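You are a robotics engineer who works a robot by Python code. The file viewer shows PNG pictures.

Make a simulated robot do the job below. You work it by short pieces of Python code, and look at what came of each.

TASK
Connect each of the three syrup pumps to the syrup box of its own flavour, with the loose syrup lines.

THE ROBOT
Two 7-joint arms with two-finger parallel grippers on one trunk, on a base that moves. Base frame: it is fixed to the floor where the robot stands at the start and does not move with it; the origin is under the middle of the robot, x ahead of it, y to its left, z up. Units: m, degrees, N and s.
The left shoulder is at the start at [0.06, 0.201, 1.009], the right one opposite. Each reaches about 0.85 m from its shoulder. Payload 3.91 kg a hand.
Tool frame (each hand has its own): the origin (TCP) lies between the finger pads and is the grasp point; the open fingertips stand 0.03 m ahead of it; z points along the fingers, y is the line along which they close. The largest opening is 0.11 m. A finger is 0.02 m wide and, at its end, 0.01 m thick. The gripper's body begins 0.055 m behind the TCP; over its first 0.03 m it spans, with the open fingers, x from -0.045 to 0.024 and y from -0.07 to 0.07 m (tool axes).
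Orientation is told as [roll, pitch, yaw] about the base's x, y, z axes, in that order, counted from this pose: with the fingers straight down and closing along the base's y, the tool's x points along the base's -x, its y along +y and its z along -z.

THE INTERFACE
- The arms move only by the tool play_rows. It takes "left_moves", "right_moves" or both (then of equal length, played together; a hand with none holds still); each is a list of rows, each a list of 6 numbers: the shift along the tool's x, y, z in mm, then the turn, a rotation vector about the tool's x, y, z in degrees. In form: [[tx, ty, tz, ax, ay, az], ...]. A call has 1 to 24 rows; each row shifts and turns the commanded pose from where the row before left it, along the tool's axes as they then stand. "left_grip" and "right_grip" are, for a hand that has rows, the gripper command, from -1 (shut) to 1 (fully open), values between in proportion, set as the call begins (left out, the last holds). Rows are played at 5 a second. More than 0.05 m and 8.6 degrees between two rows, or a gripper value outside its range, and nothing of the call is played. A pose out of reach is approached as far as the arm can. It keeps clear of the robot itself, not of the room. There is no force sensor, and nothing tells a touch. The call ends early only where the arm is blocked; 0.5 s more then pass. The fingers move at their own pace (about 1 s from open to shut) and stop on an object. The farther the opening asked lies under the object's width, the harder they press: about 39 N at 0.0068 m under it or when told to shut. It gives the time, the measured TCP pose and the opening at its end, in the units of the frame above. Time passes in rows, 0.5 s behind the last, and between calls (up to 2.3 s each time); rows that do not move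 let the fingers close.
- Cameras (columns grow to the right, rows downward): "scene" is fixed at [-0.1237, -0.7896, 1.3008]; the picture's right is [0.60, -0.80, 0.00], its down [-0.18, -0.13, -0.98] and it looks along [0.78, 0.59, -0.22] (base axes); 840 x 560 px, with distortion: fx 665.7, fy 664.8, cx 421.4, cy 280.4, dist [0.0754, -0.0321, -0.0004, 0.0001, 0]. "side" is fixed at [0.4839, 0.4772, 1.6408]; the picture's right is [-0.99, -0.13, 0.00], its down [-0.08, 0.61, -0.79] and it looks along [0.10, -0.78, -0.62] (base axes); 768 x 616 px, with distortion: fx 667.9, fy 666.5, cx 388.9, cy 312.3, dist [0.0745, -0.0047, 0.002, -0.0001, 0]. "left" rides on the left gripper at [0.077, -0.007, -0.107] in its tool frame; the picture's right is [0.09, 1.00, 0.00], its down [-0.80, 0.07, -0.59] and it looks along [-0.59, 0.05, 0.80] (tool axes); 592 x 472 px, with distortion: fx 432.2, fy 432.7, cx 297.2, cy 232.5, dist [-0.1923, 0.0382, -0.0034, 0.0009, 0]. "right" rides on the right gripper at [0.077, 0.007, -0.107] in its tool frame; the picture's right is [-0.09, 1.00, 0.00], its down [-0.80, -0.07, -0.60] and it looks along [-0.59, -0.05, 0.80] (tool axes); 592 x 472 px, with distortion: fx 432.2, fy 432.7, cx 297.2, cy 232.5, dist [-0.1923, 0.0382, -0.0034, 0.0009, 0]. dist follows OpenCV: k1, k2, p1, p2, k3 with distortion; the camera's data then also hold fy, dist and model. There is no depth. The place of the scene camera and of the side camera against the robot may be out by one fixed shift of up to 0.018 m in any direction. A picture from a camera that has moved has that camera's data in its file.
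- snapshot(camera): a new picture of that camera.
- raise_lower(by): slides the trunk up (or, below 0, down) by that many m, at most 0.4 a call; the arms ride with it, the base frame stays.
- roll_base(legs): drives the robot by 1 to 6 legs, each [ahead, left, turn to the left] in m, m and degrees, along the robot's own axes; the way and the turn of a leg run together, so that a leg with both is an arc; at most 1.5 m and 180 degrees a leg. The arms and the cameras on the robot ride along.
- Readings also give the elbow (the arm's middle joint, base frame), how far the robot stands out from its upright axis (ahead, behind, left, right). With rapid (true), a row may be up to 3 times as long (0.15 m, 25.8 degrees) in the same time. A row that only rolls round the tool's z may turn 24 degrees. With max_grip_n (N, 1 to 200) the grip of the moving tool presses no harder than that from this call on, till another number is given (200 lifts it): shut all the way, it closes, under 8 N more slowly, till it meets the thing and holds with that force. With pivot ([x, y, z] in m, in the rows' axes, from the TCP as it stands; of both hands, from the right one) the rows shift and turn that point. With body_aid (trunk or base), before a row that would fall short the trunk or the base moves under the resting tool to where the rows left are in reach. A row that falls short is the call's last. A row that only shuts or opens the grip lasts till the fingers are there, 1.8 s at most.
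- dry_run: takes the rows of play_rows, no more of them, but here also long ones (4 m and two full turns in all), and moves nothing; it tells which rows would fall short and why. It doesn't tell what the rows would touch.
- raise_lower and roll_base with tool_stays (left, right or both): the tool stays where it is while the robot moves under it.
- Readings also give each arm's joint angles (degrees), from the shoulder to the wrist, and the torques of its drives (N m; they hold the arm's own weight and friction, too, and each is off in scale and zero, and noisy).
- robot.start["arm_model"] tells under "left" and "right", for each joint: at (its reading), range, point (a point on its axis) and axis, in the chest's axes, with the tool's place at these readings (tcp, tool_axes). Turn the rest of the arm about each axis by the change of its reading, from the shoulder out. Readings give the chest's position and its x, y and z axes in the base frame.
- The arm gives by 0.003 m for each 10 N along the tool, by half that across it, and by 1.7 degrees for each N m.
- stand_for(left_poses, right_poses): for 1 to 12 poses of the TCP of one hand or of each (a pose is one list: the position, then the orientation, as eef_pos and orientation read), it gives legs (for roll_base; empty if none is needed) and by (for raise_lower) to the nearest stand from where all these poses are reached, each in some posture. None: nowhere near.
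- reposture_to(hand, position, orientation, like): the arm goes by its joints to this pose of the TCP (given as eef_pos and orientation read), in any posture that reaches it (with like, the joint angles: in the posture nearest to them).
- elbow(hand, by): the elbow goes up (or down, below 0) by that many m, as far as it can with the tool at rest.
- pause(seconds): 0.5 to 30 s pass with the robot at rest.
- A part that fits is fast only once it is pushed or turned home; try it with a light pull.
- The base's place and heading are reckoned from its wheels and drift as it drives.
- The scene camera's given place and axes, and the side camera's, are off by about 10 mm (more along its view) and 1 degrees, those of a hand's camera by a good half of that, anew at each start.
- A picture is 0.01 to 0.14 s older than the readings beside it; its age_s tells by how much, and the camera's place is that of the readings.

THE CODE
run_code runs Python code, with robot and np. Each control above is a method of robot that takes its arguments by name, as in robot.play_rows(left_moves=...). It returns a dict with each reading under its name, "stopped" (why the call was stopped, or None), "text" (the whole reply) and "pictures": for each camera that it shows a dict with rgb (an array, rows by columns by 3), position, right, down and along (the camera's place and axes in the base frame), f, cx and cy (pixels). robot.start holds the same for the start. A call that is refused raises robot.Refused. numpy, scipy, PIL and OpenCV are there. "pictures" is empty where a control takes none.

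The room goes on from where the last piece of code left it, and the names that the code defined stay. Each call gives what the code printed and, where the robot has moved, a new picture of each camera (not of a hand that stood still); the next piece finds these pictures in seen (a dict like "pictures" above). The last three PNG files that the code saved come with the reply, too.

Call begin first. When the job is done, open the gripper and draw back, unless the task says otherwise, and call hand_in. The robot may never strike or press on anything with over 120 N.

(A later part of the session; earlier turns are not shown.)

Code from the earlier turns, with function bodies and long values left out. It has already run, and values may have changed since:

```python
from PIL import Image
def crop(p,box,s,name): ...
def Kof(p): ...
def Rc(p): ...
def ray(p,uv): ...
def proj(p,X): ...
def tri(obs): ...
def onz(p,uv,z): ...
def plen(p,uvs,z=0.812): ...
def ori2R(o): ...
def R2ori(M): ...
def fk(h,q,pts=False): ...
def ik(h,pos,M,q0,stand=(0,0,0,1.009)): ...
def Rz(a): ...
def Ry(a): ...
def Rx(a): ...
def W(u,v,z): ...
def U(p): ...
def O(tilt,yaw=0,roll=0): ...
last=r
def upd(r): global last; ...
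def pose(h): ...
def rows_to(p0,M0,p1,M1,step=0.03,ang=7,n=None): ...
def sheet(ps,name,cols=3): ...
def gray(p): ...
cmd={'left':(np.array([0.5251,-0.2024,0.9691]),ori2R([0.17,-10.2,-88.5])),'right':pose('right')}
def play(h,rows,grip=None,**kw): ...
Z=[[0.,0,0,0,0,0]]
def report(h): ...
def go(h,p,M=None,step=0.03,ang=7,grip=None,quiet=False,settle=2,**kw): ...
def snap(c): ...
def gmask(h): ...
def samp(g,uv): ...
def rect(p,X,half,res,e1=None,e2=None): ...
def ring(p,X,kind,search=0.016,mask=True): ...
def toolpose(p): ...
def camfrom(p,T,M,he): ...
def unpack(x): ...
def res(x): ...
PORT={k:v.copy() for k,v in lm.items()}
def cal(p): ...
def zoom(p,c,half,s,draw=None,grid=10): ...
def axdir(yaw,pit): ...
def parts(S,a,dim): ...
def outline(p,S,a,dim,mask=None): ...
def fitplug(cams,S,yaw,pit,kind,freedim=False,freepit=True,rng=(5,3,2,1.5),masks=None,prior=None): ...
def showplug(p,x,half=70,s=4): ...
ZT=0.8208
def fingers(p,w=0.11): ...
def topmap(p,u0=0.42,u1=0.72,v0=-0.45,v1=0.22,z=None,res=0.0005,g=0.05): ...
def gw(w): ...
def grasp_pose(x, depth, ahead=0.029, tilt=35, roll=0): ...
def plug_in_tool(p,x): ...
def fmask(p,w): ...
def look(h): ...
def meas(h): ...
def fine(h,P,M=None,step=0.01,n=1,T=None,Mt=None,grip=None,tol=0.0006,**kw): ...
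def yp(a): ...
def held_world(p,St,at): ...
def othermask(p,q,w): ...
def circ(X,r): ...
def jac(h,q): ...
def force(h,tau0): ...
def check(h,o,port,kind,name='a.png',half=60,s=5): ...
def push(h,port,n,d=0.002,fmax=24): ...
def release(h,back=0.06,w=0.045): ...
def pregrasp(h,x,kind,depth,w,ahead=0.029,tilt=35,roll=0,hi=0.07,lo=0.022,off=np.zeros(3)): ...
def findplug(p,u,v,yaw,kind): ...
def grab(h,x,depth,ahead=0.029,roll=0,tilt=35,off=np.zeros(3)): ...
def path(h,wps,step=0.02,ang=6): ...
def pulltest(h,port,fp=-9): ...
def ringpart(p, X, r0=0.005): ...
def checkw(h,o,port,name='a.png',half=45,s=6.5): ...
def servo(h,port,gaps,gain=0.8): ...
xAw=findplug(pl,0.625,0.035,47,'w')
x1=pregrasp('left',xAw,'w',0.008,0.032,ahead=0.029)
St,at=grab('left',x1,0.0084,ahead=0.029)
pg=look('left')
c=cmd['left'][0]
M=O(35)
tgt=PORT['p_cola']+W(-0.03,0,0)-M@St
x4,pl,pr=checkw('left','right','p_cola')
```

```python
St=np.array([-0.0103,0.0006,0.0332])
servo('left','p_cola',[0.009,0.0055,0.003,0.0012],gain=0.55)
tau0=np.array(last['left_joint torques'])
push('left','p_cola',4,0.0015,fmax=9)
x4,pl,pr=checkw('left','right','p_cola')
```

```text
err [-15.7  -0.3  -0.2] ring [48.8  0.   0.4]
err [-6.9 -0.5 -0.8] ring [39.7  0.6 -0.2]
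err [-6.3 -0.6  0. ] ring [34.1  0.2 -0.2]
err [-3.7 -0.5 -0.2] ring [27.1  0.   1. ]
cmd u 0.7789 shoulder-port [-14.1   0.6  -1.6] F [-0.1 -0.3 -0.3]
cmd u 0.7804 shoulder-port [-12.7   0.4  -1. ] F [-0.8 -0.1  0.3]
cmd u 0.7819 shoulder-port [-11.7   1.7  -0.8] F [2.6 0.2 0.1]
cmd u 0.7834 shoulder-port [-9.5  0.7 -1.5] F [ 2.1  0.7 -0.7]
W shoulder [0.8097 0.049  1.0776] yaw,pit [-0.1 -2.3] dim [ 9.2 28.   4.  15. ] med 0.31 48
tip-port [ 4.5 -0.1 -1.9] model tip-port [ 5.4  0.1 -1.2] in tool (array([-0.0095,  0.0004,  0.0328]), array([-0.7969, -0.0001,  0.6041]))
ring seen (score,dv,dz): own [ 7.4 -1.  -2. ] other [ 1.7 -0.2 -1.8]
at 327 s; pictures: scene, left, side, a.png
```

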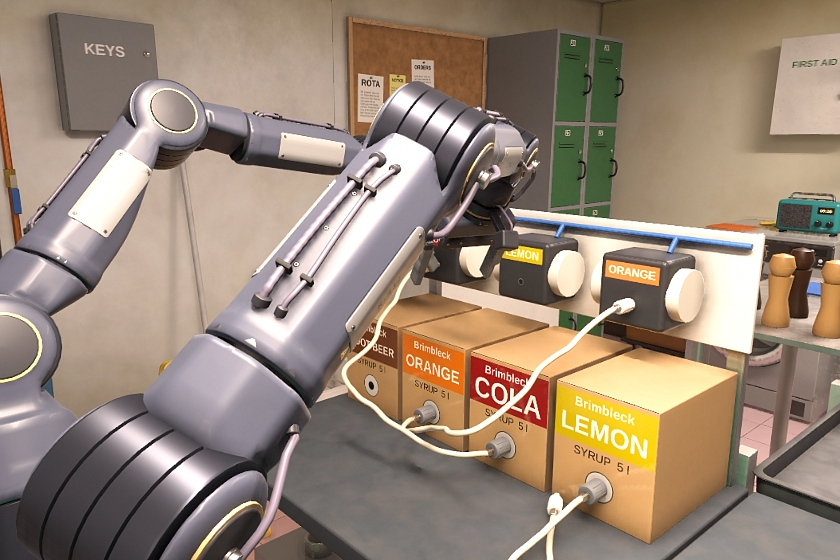

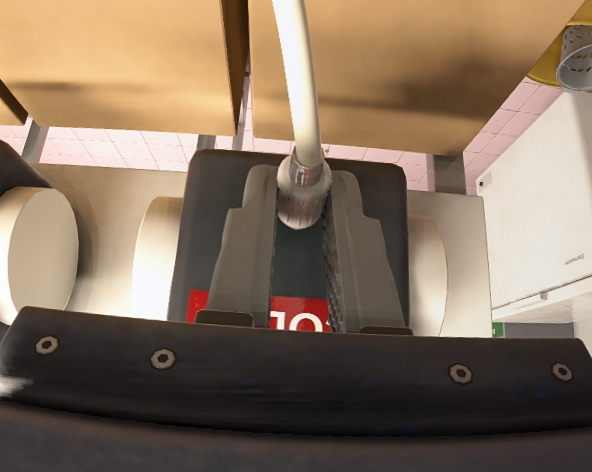

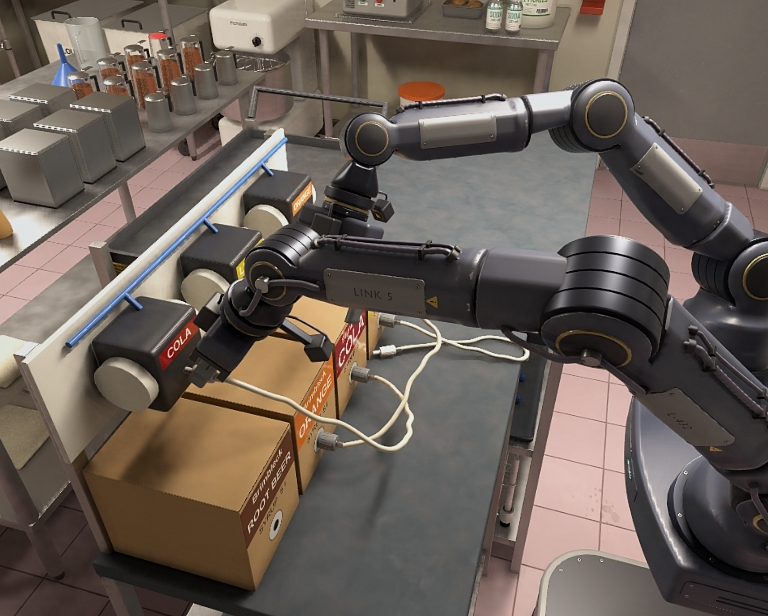

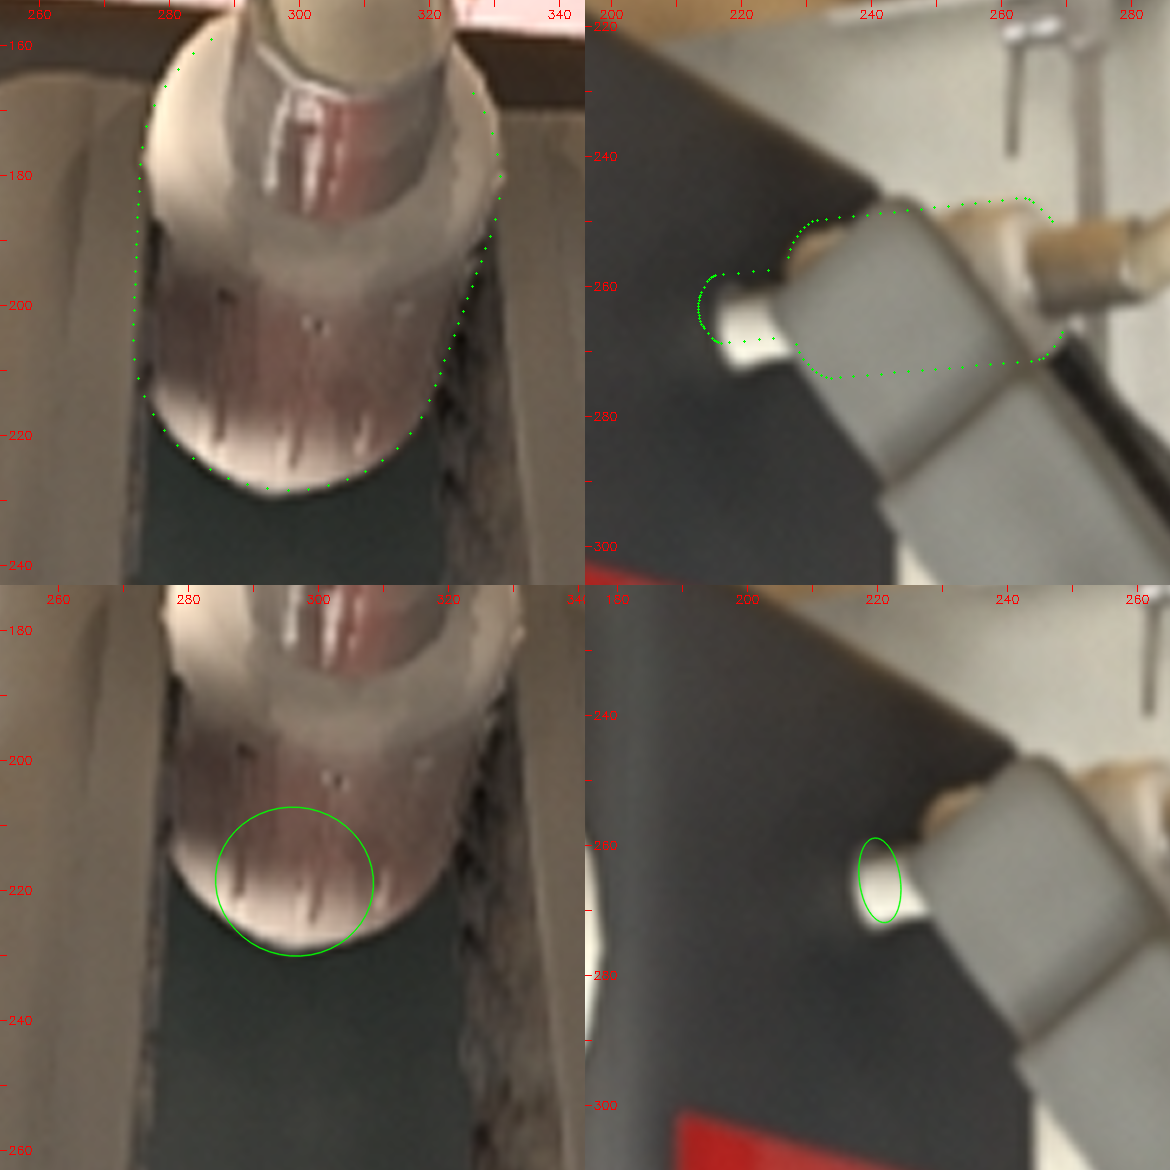

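```python
go('left',cmd['left'][0]+W(0.0005,-0.0004,0.0008),quiet=True)
push('left','p_cola',12,0.002,fmax=26)
x4,pl,pr=checkw('left','right','p_cola')
```

```text
cmd u 0.7859 shoulder-port [-9.3 -0.6  0.2] F [ 3.3  1.  -0.7]
cmd u 0.7879 shoulder-port [-5.3  0.8 -0.5] F [3.7 1.1 0.6]
cmd u 0.7899 shoulder-port [-3.8  0.5 -1.3] F [ 4.   1.3 -0.2]
cmd u 0.7919 shoulder-port [-4.   0.6 -0.4] F [6.8 1.5 0.3]
cmd u 0.7939 shoulder-port [-3.6  0.6  0.9] F [ 9.9  0.6 -0.6]
cmd u 0.7959 shoulder-port [-3.1  0.6  1. ] F [12.4  0.2 -0.8]
cmd u 0.7979 shoulder-port [-0.2  1.  -1. ] F [10.   1.5  1.1]
cmd u 0.7999 shoulder-port [ 0.9  1.7 -0.3] F [14.8  1.9  0.1]
cmd u 0.8019 shoulder-port [ 0.9  1.6 -0.3] F [20.7  1.  -1.9]
cmd u 0.8039 shoulder-port [ 0.9  1.6 -0.3] F [23.7  0.8 -1.7]
cmd u 0.8059 shoulder-port [ 0.9  1.7 -0.3] F [30.   1.9 -0.3]
W shoulder [0.8216 0.0498 1.078 ] yaw,pit [-0.1 -2.1] dim [ 9.2 28.   4.  15. ] med 0.37 50
tip-port [16.4  0.7 -1.4] model tip-port [15.8  0.8 -0.8] in tool (array([-0.0104,  0.0005,  0.034 ]), array([-0.8185, -0.    ,  0.5745]))
ring seen (score,dv,dz): own [ 9.1 -1.4  2. ] other [ 0.1 -2.  -0.4]
at 335 s; pictures: scene, left, side, a.png
```

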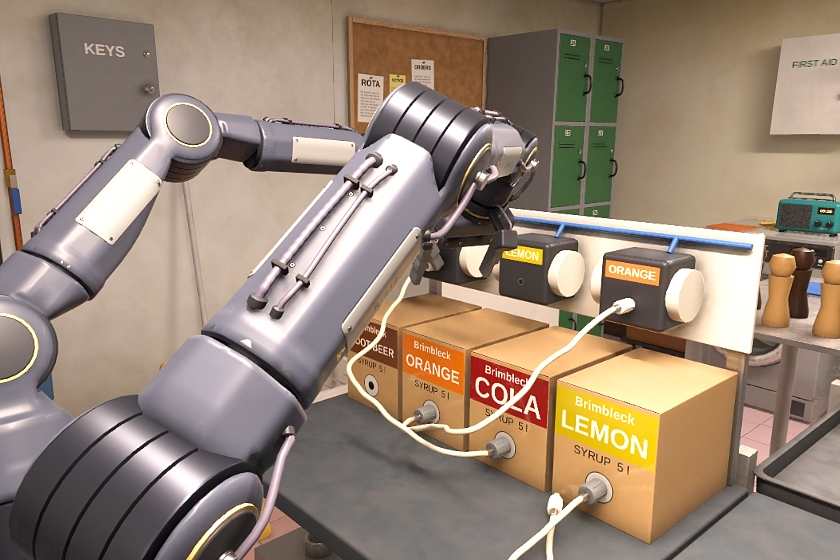

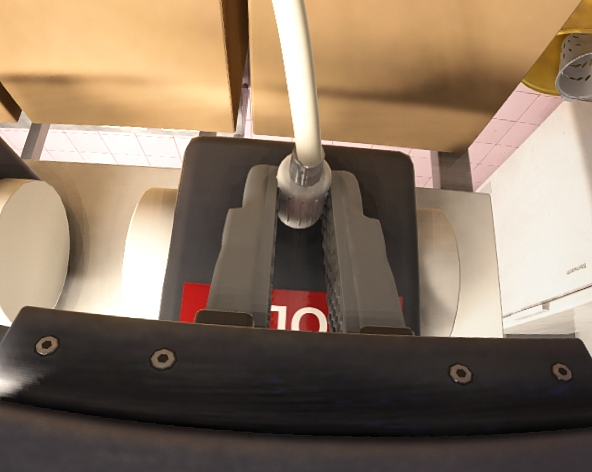

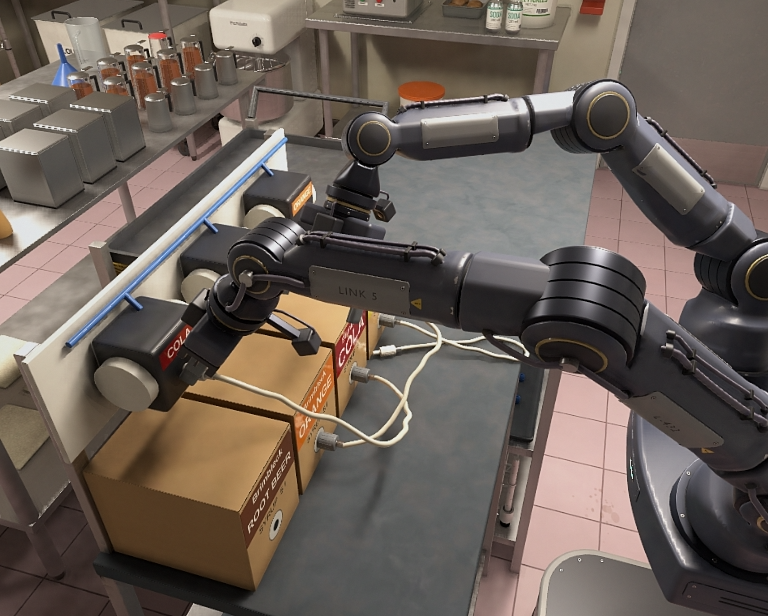

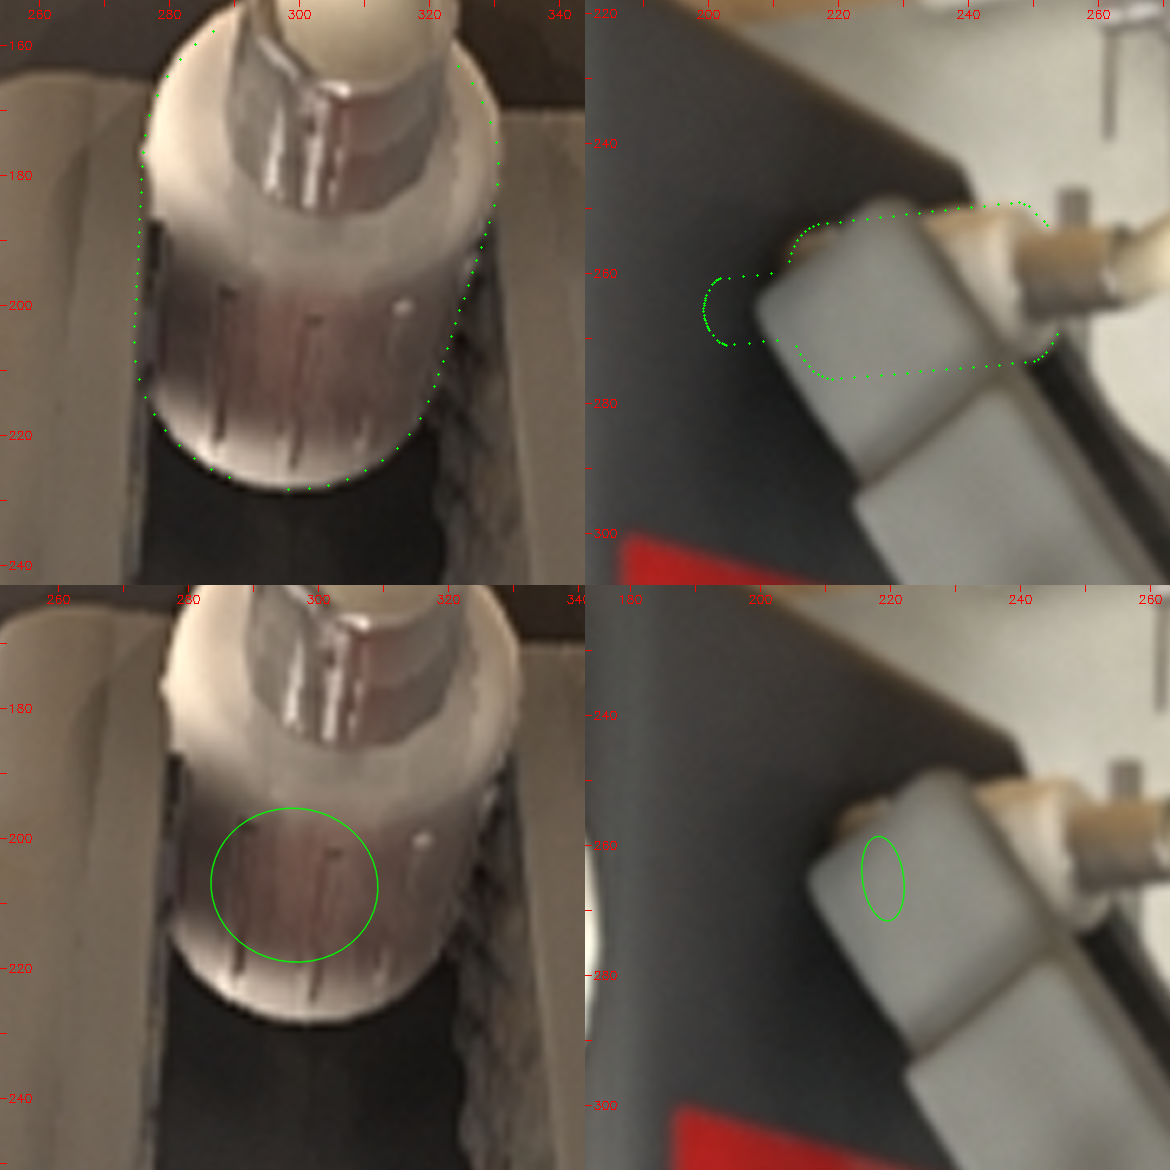

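```python
pulltest('left','p_cola',-6)
push('left','p_cola',1,0.003)
release('left',w=0.04)
pr=look('right'); Image.fromarray(zoom(pr,(235,262),50,6)).save('b.png')
go('left',W(0.56,0.14,1.16),O(25,0),grip=1)
go('right',W(0.56,-0.30,1.14),O(20,40))
go('right',W(0.47,-0.43,1.02),O(0,0),grip=gw(0.026))
Mh=O(0,0); hp=W(0.485,-0.432,ZT+0.0305)
go('right',hp+[0,0,0.07],Mh)
p=fine('right',hp+[0,0,0.025],Mh,step=0.02)
Image.fromarray(zoom(p,(297,150),130,3,fingers(p,p['w'])+[(np.array([W(0.475,-0.432,ZT+0.0035),W(0.495,-0.432,ZT+0.0035)]),(255,0,0))])).save('a.png')
```

```text
cmd u 0.8039 shoulder-port [ 1.1  1.6 -0.2] F [22.6  0.7 -1.6]
cmd u 0.8019 shoulder-port [ 1.   1.6 -0.1] F [20.2  0.7 -0.5]
cmd u 0.7999 shoulder-port [ 1.   1.6 -0.2] F [13.4 -0.   0.4]
cmd u 0.7979 shoulder-port [ 0.9  1.7 -0.2] F [3.6 0.3 0.3]
cmd u 0.7959 shoulder-port [ 0.9  1.6 -0.2] F [3.6 0.6 0.1]
cmd u 0.7939 shoulder-port [ 0.9  1.6 -0.2] F [-2.8 -1.6  2.9]
cmd u 0.7919 shoulder-port [ 0.8  1.6 -0.3] F [-8.1 -1.1  1.9]
cmd u 0.7949 shoulder-port [ 0.8  1.5 -0.2] F [-1.3 -0.1  0.5]
left cmd [0.7606 0.0484 1.1496] meas-cmd mm [-2.7  2.  -0.2] deg [-0.15 -0.03  0.08] w 0.0399 q [-2.7, 36.7, 3.8, 58.9, -27.1, 52.0, 8.6]
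left cmd [0.56 0.14 1.16] meas-cmd mm [ 0.7  1.4 -3. ] deg [ 0.   -0.1   0.04] w 0.1099 q [8.4, 6.4, 2.4, 91.0, -18.5, 56.0, -4.6]
right cmd [ 0.56 -0.3   1.14] meas-cmd mm [ 2.5  0.1 -1.3] deg [-0.2   0.09  0.01] w 0.1102 q [-26.0, 18.0, -7.5, 91.3, -11.1, 59.0, -18.0]
right cmd [ 0.47 -0.43  1.02] meas-cmd mm [ 1.5 -1.3 -1.7] deg [-0.2   0.2  -0.46] w 0.0261 q [-23.8, 15.2, -23.9, 111.2, -17.1, 56.3, 11.5]
right cmd [ 0.485  -0.432   0.9213] meas-cmd mm [ 2.7 -0.   1.8] deg [-0.2   0.2  -0.36] w 0.0261 q [-16.3, 29.2, -23.1, 113.2, -14.7, 39.1, 8.4]
right at [ 0.4824 -0.4344  0.8733] err [-2.6 -2.4 -3. ] [ 0.14 -0.1   0.29] w 0.0261
at 352 s; pictures: scene, right, left, side, b.png, a.png
```

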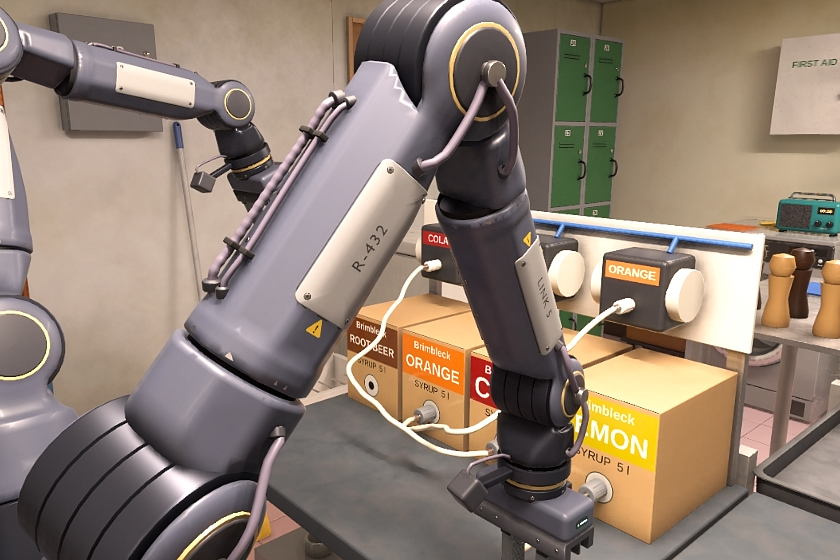

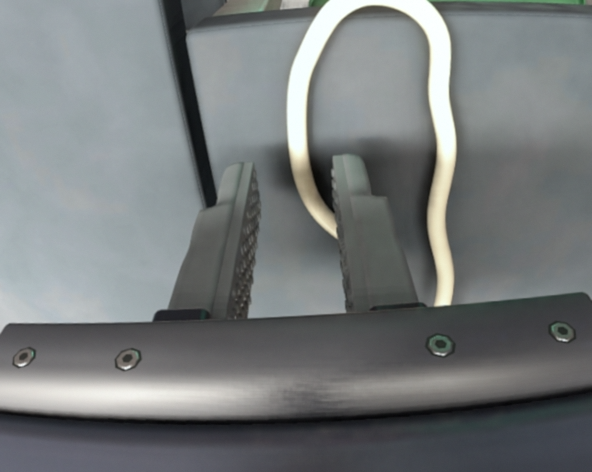

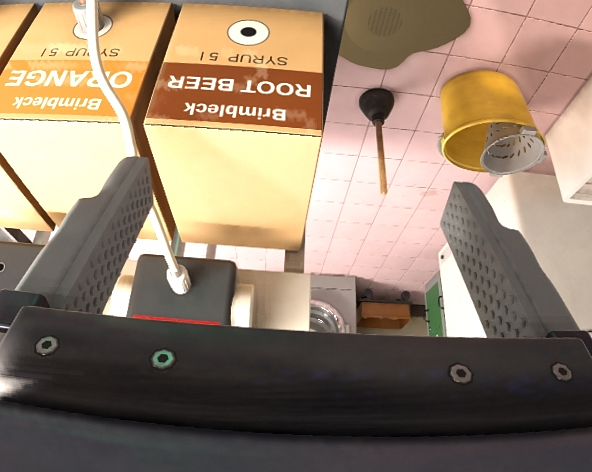

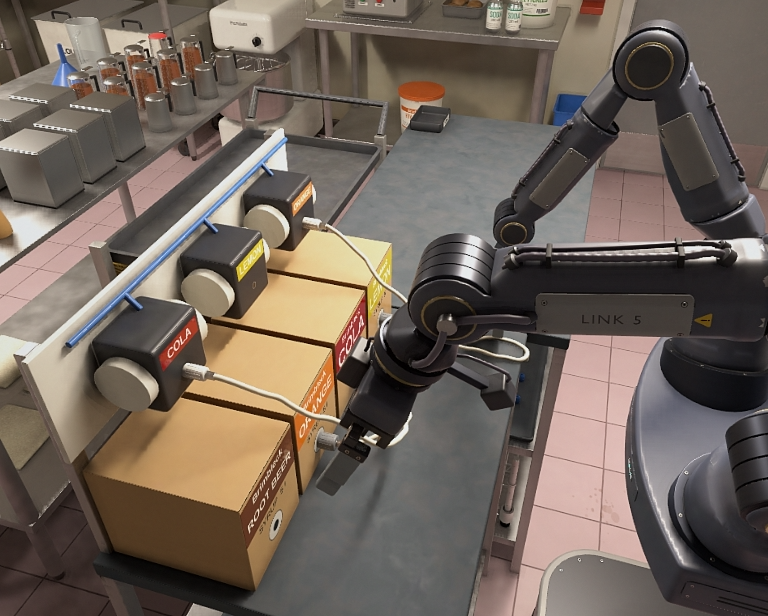

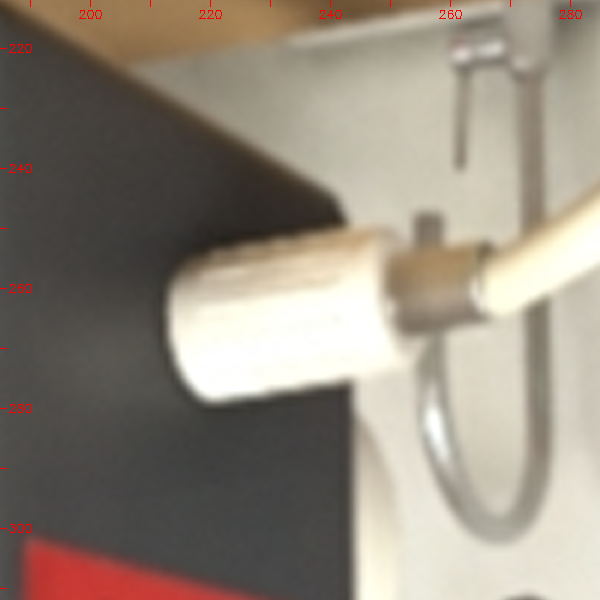

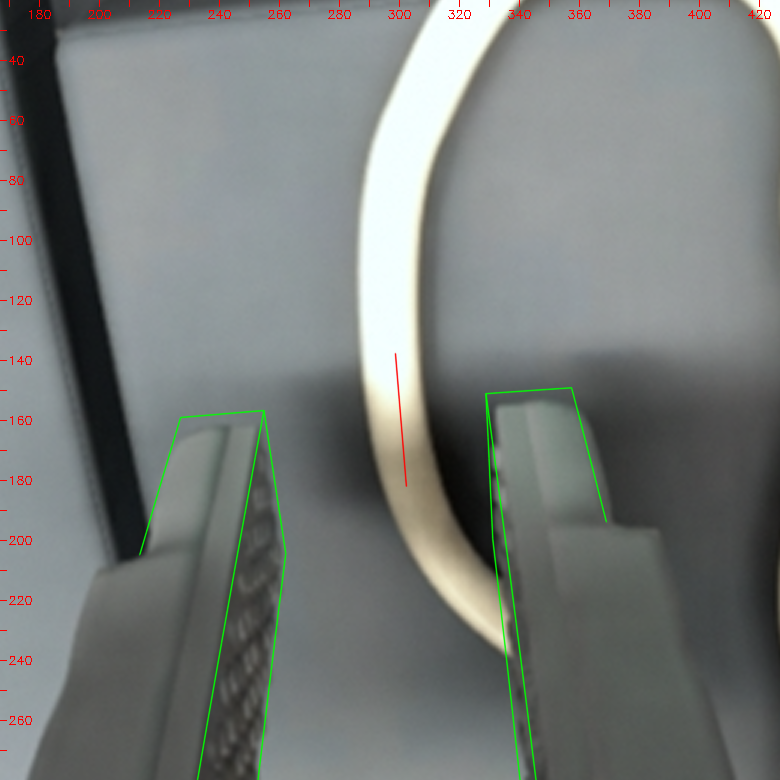

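```python
hp=W(0.483,-0.4325,ZT+0.0303)
p=fine('right',hp+[0,0,0.007],Mh)
p=fine('right',hp,Mh,step=0.003)
play('right',Z*6,grip=-1,max_grip_n=10); report('right')
z=U(cmd['right'][0])[2]+0.003
path('right',[(W(0.478,-0.432,z),O(0,0)),(W(0.445,-0.428,z),O(0,-5)),(W(0.44,-0.425,z),O(0,-33))],step=0.008,ang=4)
```

```text
right at [ 0.4829 -0.4325  0.8596] err [-0.1  0.   1.5] [-0.37  0.32 -0.3 ] w 0.0261
right at [ 0.4836 -0.4306  0.8501] err [ 0.6  1.9 -1. ] [ 0.02 -0.49  0.13] w 0.0261
right cmd [ 0.4829 -0.4302  0.8501] meas-cmd mm [ 1.2 -1.4 -0.7] deg [-0.3   0.15 -0.36] w 0.0069 q [-11.0, 39.9, -21.8, 115.0, -14.0, 25.5, 7.5]
right cmd [ 0.44   -0.425   0.8531] meas-cmd mm [ 1.6 -0.7 -0.2] deg [-0.42  0.27 -0.16] w 0.0069 q [-20.7, 39.1, -31.9, 123.5, -2.6, 20.3, 31.6]
at 360 s; pictures: scene, right, side
```

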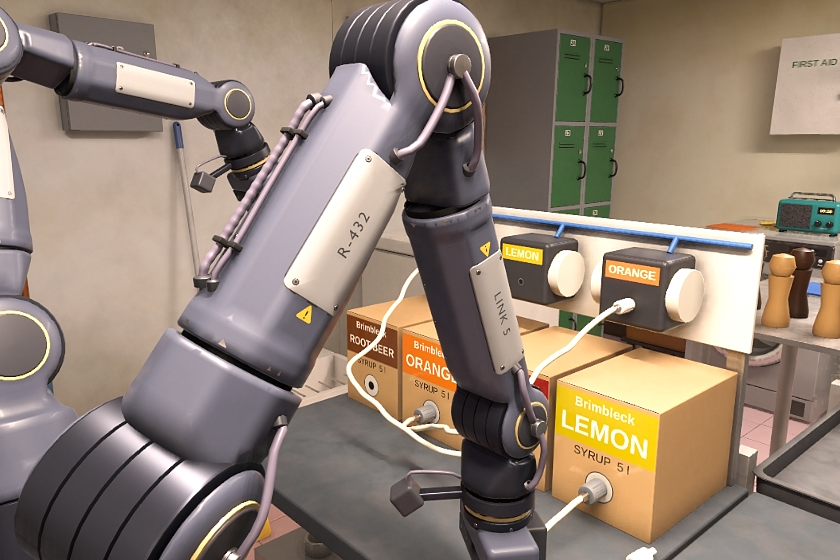

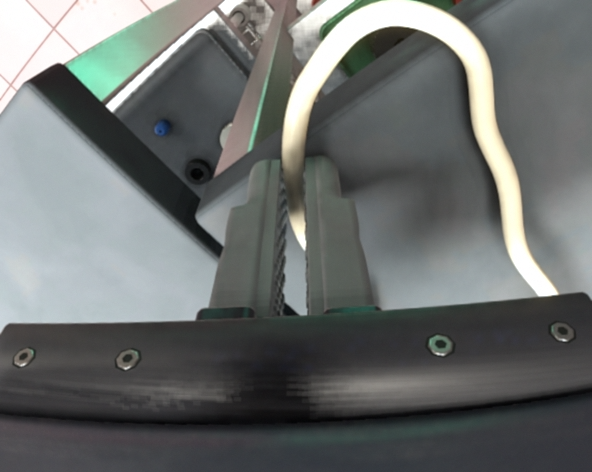

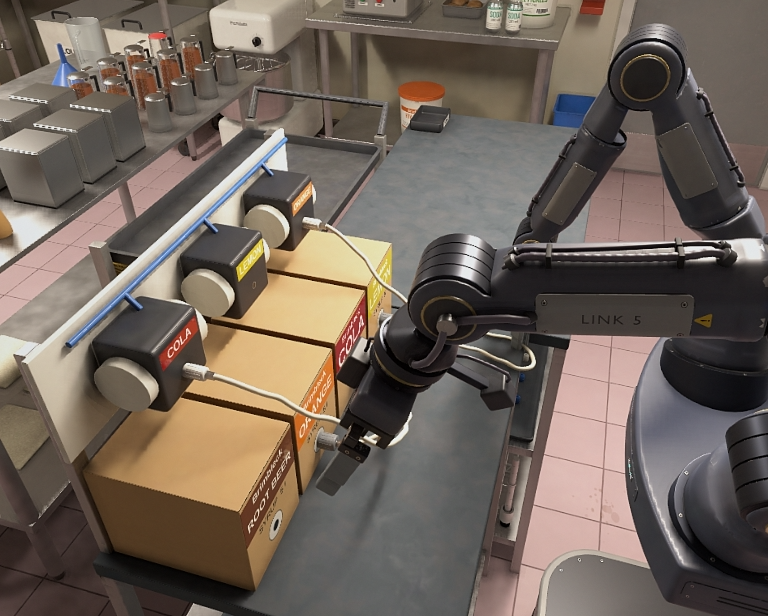

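```python
go('left',W(0.50,-0.05,1.12),O(15,-40))
go('left',W(0.50,-0.22,1.06),O(15,-55))
pl=look('left')
sheet([topmap(pl,0.36,0.72,-0.6,-0.1)],'a.png',1)
```

```text
left cmd [ 0.5  -0.05  1.12] meas-cmd mm [-1.  -3.7  0.6] deg [ 0.15 -0.12  0.09] w 0.1099 q [-4.8, 9.9, 14.8, 102.3, -18.0, 61.7, -15.9]
left cmd [ 0.5  -0.22  1.06] meas-cmd mm [ 0.3 -1.9  0.4] deg [-0.   -0.    0.34] w 0.1099 q [-18.8, 30.3, 21.6, 98.6, -27.4, 53.9, -3.0]
at 365 s; pictures: scene, left, side, a.png
```

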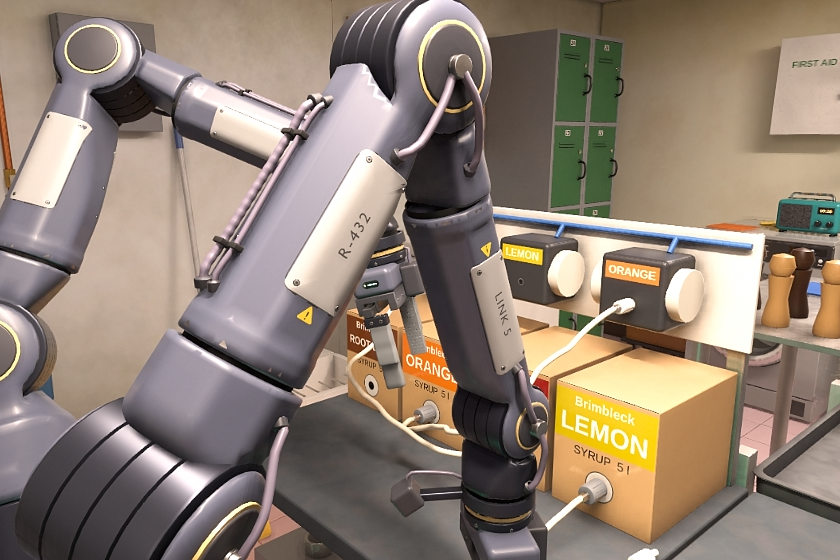

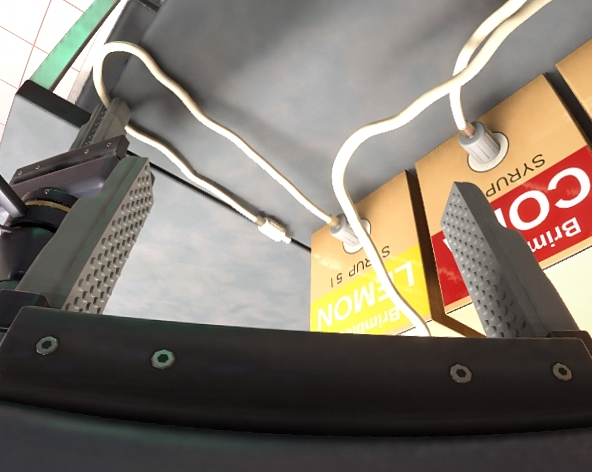

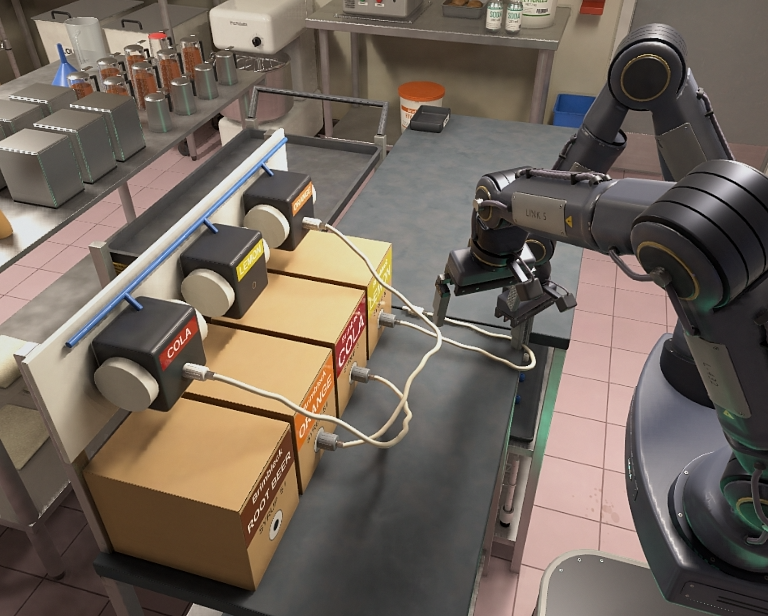

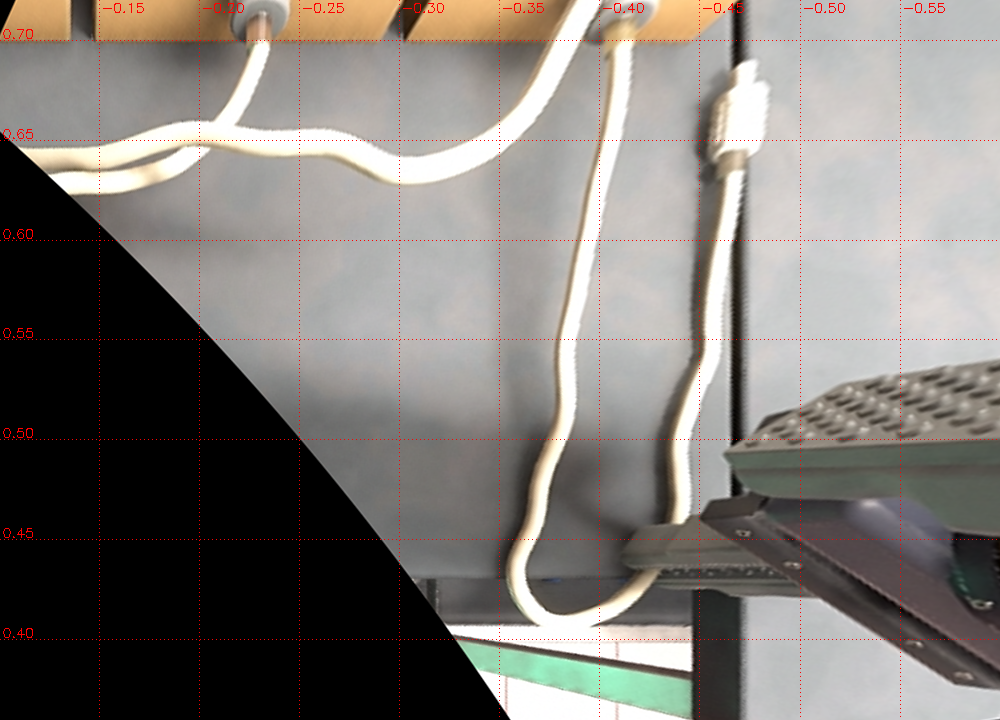

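```python
path('right',[(W(0.445,-0.423,z),O(0,-26))],step=0.008,ang=2)
go('right',W(0.445,-0.423,z-0.002),step=0.003,quiet=True)
play('right',Z*4,grip=gw(0.025),max_grip_n=200)
go('right',W(0.445,-0.423,0.93),step=0.02)
pl=look('left')
go('left',W(0.50,0.0,1.14),O(20,-40))
go('right',W(0.56,-0.44,0.96),O(20,0),grip=gw(0.06))
pr=look('right')
sheet([topmap(pl,0.36,0.72,-0.6,-0.1),topmap(pr,0.36,0.72,-0.6,-0.1)],'a.png',1)
```

```text
right cmd [ 0.445  -0.423   0.8531] meas-cmd mm [ 1.2 -2.6  0.3] deg [-0.18  0.31 -0.06] w 0.0069 q [-19.5, 38.9, -30.3, 122.6, -5.3, 21.1, 27.3]
right cmd [ 0.445 -0.423  0.93 ] meas-cmd mm [ 1.2  0.1 -2. ] deg [-0.14  0.4  -0.06] w 0.025 q [-29.4, 26.5, -35.9, 121.8, -9.0, 35.6, 30.9]
left cmd [0.5  0.   1.14] meas-cmd mm [-1.9 -1.3 -1.9] deg [-0.34  0.03  0.04] w 0.1099 q [5.6, 3.4, 15.0, 102.8, -10.9, 60.3, -29.8]
right cmd [ 0.56 -0.44  0.96] meas-cmd mm [-0.7  0.9 -2. ] deg [-0.47  0.1   0.07] w 0.0599 q [-20.3, 26.6, -27.9, 112.0, -16.5, 23.1, 8.5]
at 374 s; pictures: scene, right, left, side, a.png
```

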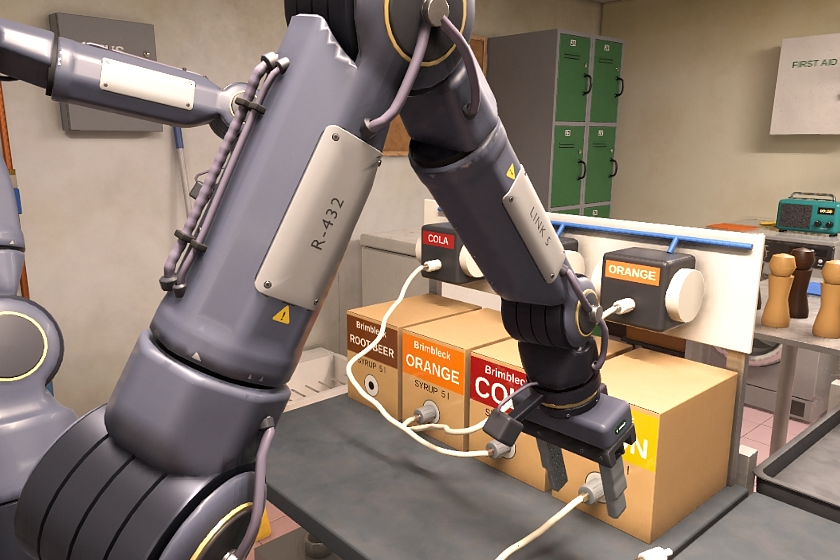

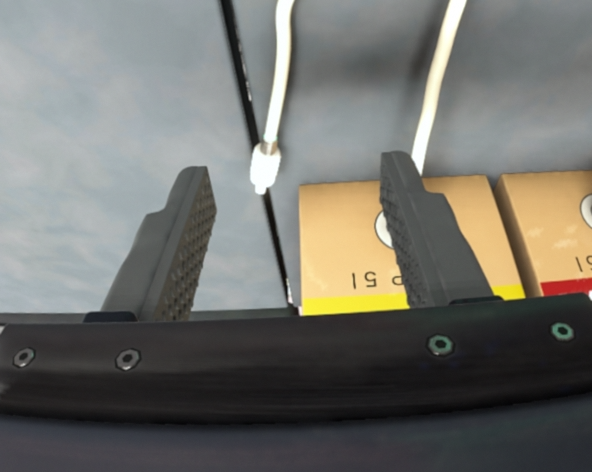

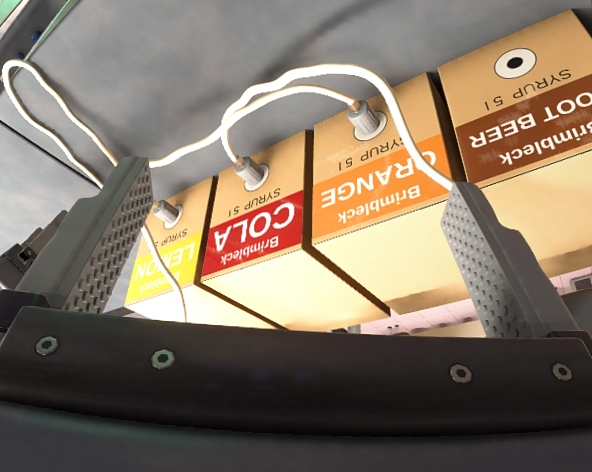

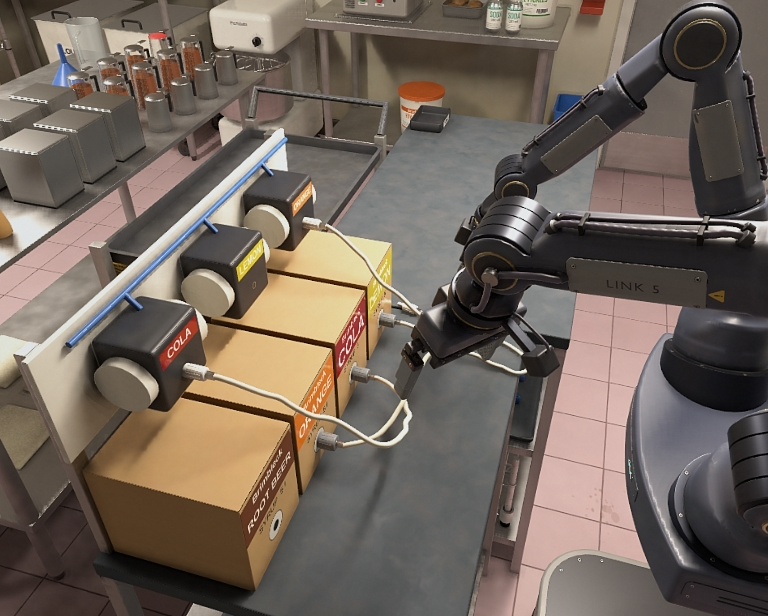

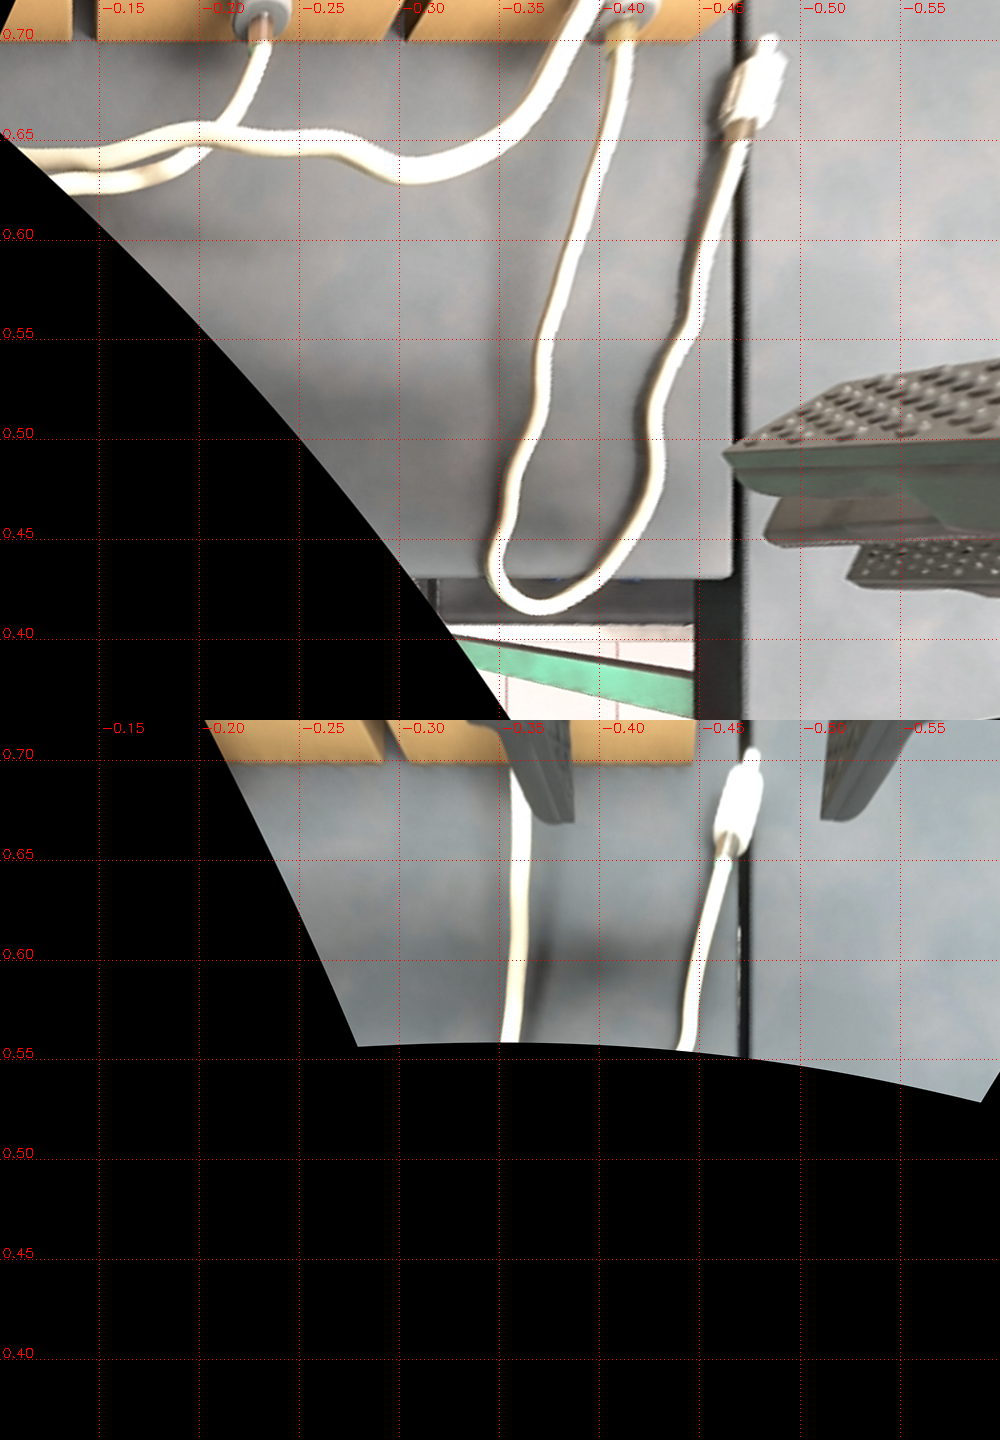

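```python
xCw=fitplug([pl,pr],W(0.685,-0.472,ZT+0.009),np.radians(-17),0,'w',rng=(6,4,3,2,1.5),masks=[fmask(pl,pl['w']),fmask(pr,pr['w'])])
sheet([showplug(pl,xCw,40,6),showplug(pr,xCw,40,6)],'b.png',2)
xx=xCw.copy(); xx[4]=0
x1=pregrasp('right',xx,'w',0.008,0.03,ahead=0.029)
```

```text
w shoulder [ 0.6791 -0.4709  0.8325] yaw,pit [-14.9  -1.1] dim [ 9.2 28.   4.  15. ] med 0.3 145
right cmd [ 0.6511 -0.4634  0.9248] meas-cmd mm [ 0.5 -0.6  1.6] deg [-0.58  0.05 -0.14] w 0.0303 q [-25.3, 44.8, -40.3, 103.0, -11.6, 3.6, 24.3]
right at [ 0.6508 -0.4644  0.877 ] err [-0.3 -1.   0.2] [ 0.14 -0.04  0.08] w 0.0303
w shoulder [ 0.6781 -0.471   0.8325] yaw,pit [-15.6   0. ] dim [ 9.2 28.   4.  15. ] med 0.25 77
shift [-1.  -0.1 -0. ] -0.7
at 376 s; pictures: scene, right, side, b.png, a.png
```

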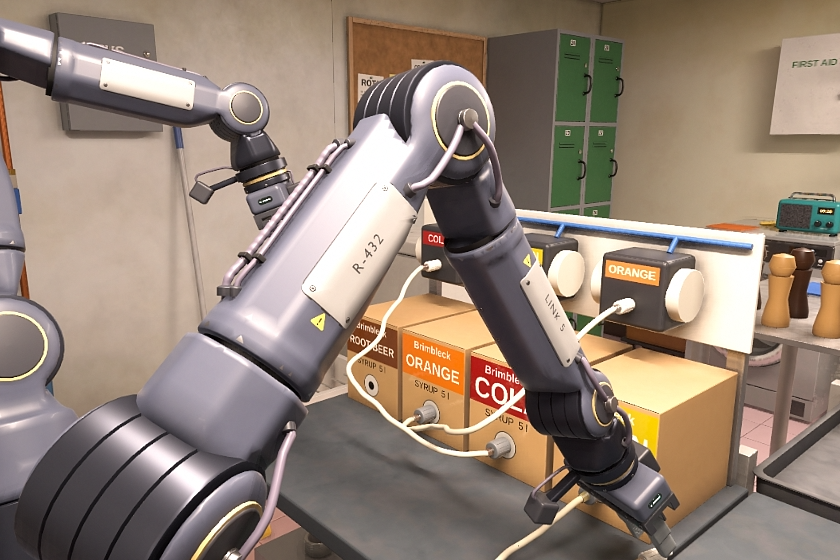

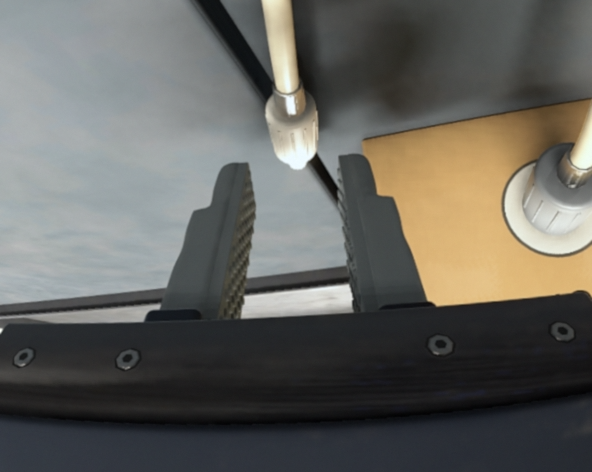

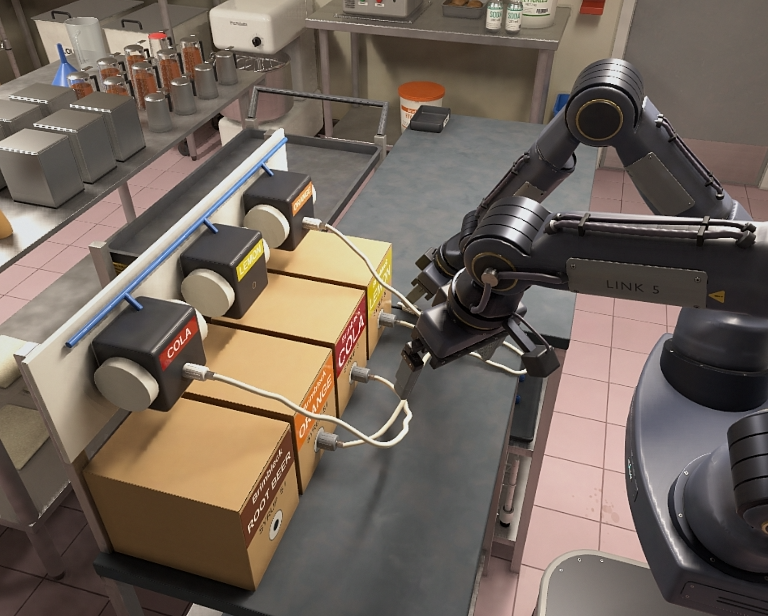

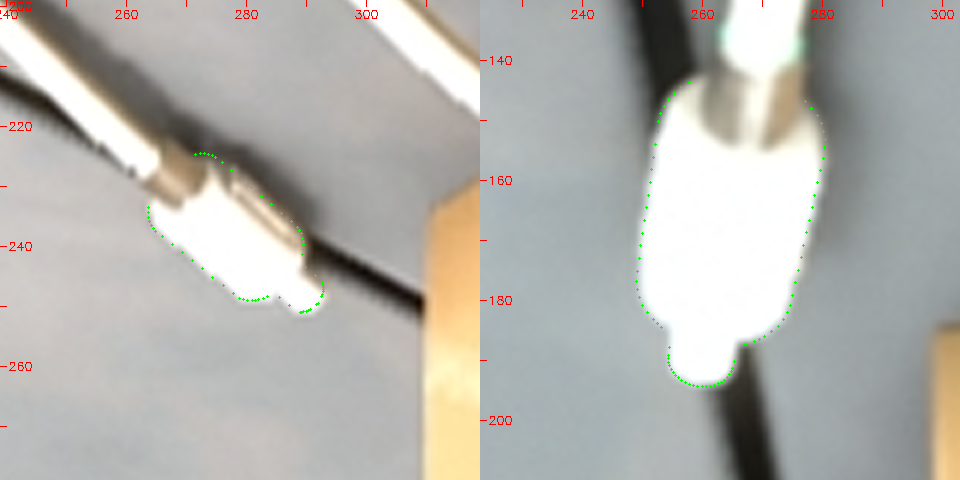

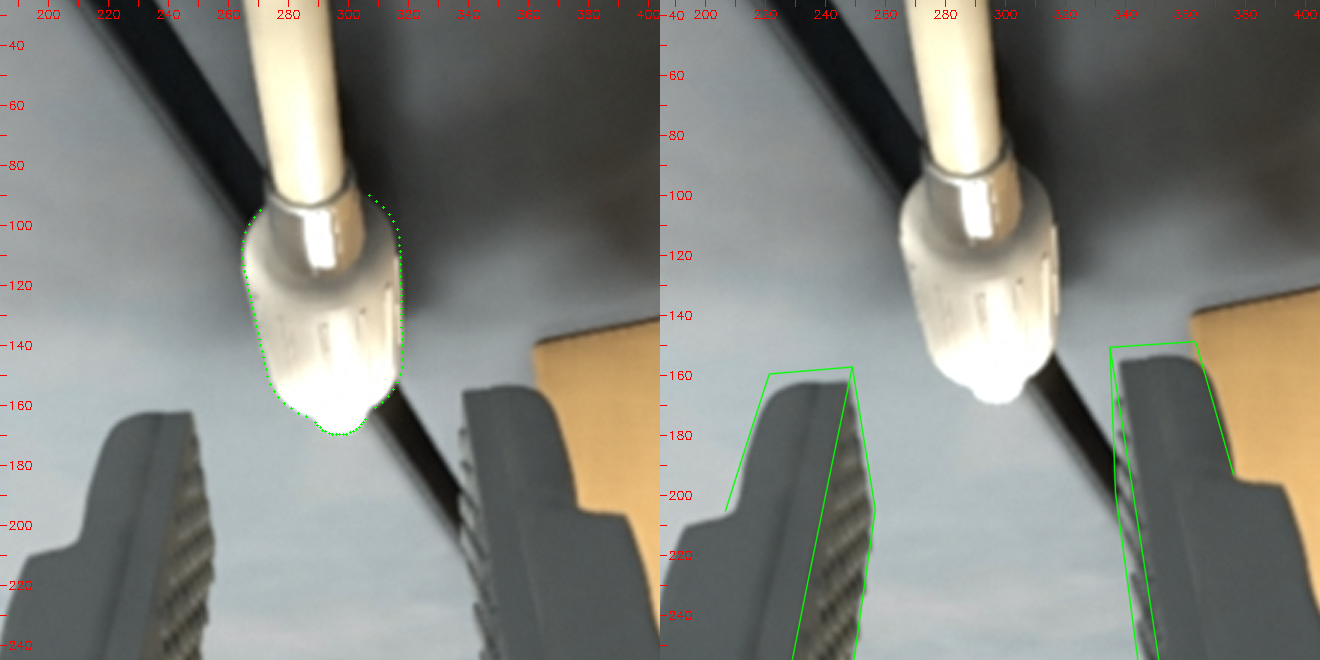

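```python
p=look('right')
x2=fitplug([p],x1[:3]+W(0.003,-0.001,-0.0027),x1[3],0,'w',freepit=False,masks=[fmask(p,p['w'])],prior=lambda z:[(z[2]-0.8300)*20000])
x3=fitplug([p,pr],x2[:3],x2[3],0,'w',masks=[fmask(p,p['w']),fmask(pr,pr['w'])])
St,at=grab('right',x2,0.0082,ahead=0.030)
pg=look('right')
c=cmd['right'][0]
path('right',[(c+W(-0.02,0.003,0.05),O(35,-14)),(W(0.58,-0.44,1.02),O(35,-5)),(W(0.57,-0.34,1.10),O(35,0))])
pr=look('right')
sheet([zoom(pg,(295,185),70,4),zoom(pr,(295,185),70,4)],'a.png',2)
```

```text
w shoulder [ 0.6821 -0.4722  0.83  ] yaw,pit [-15.2   0. ] dim [ 9.2 28.   4.  15. ] med 0.44 82
w shoulder [ 0.6794 -0.4711  0.8318] yaw,pit [-14.8  -0.9] dim [ 9.2 28.   4.  15. ] med 0.46 159
right at [ 0.6544 -0.4652  0.8595] err [ 1.3 -0.8 -0.7] [0.22 0.05 0.34] w 0.0303
right at [ 0.6514 -0.4637  0.8516] err [-1.7  0.7 -0.6] [ 0.1   0.08 -0.18] w 0.0303
w 0.0161 in tool [-0.0135 -0.0006  0.0359] [-0.817   0.0025  0.5767]
right cmd [ 0.57 -0.34  1.1 ] meas-cmd mm [ 0.  -0.1  0.2] deg [-0.41  0.1  -0.15] w 0.0161 q [-64.6, 20.7, -53.6, 109.3, -21.3, 29.6, 27.7]
at 384 s; pictures: scene, right, side, a.png
```

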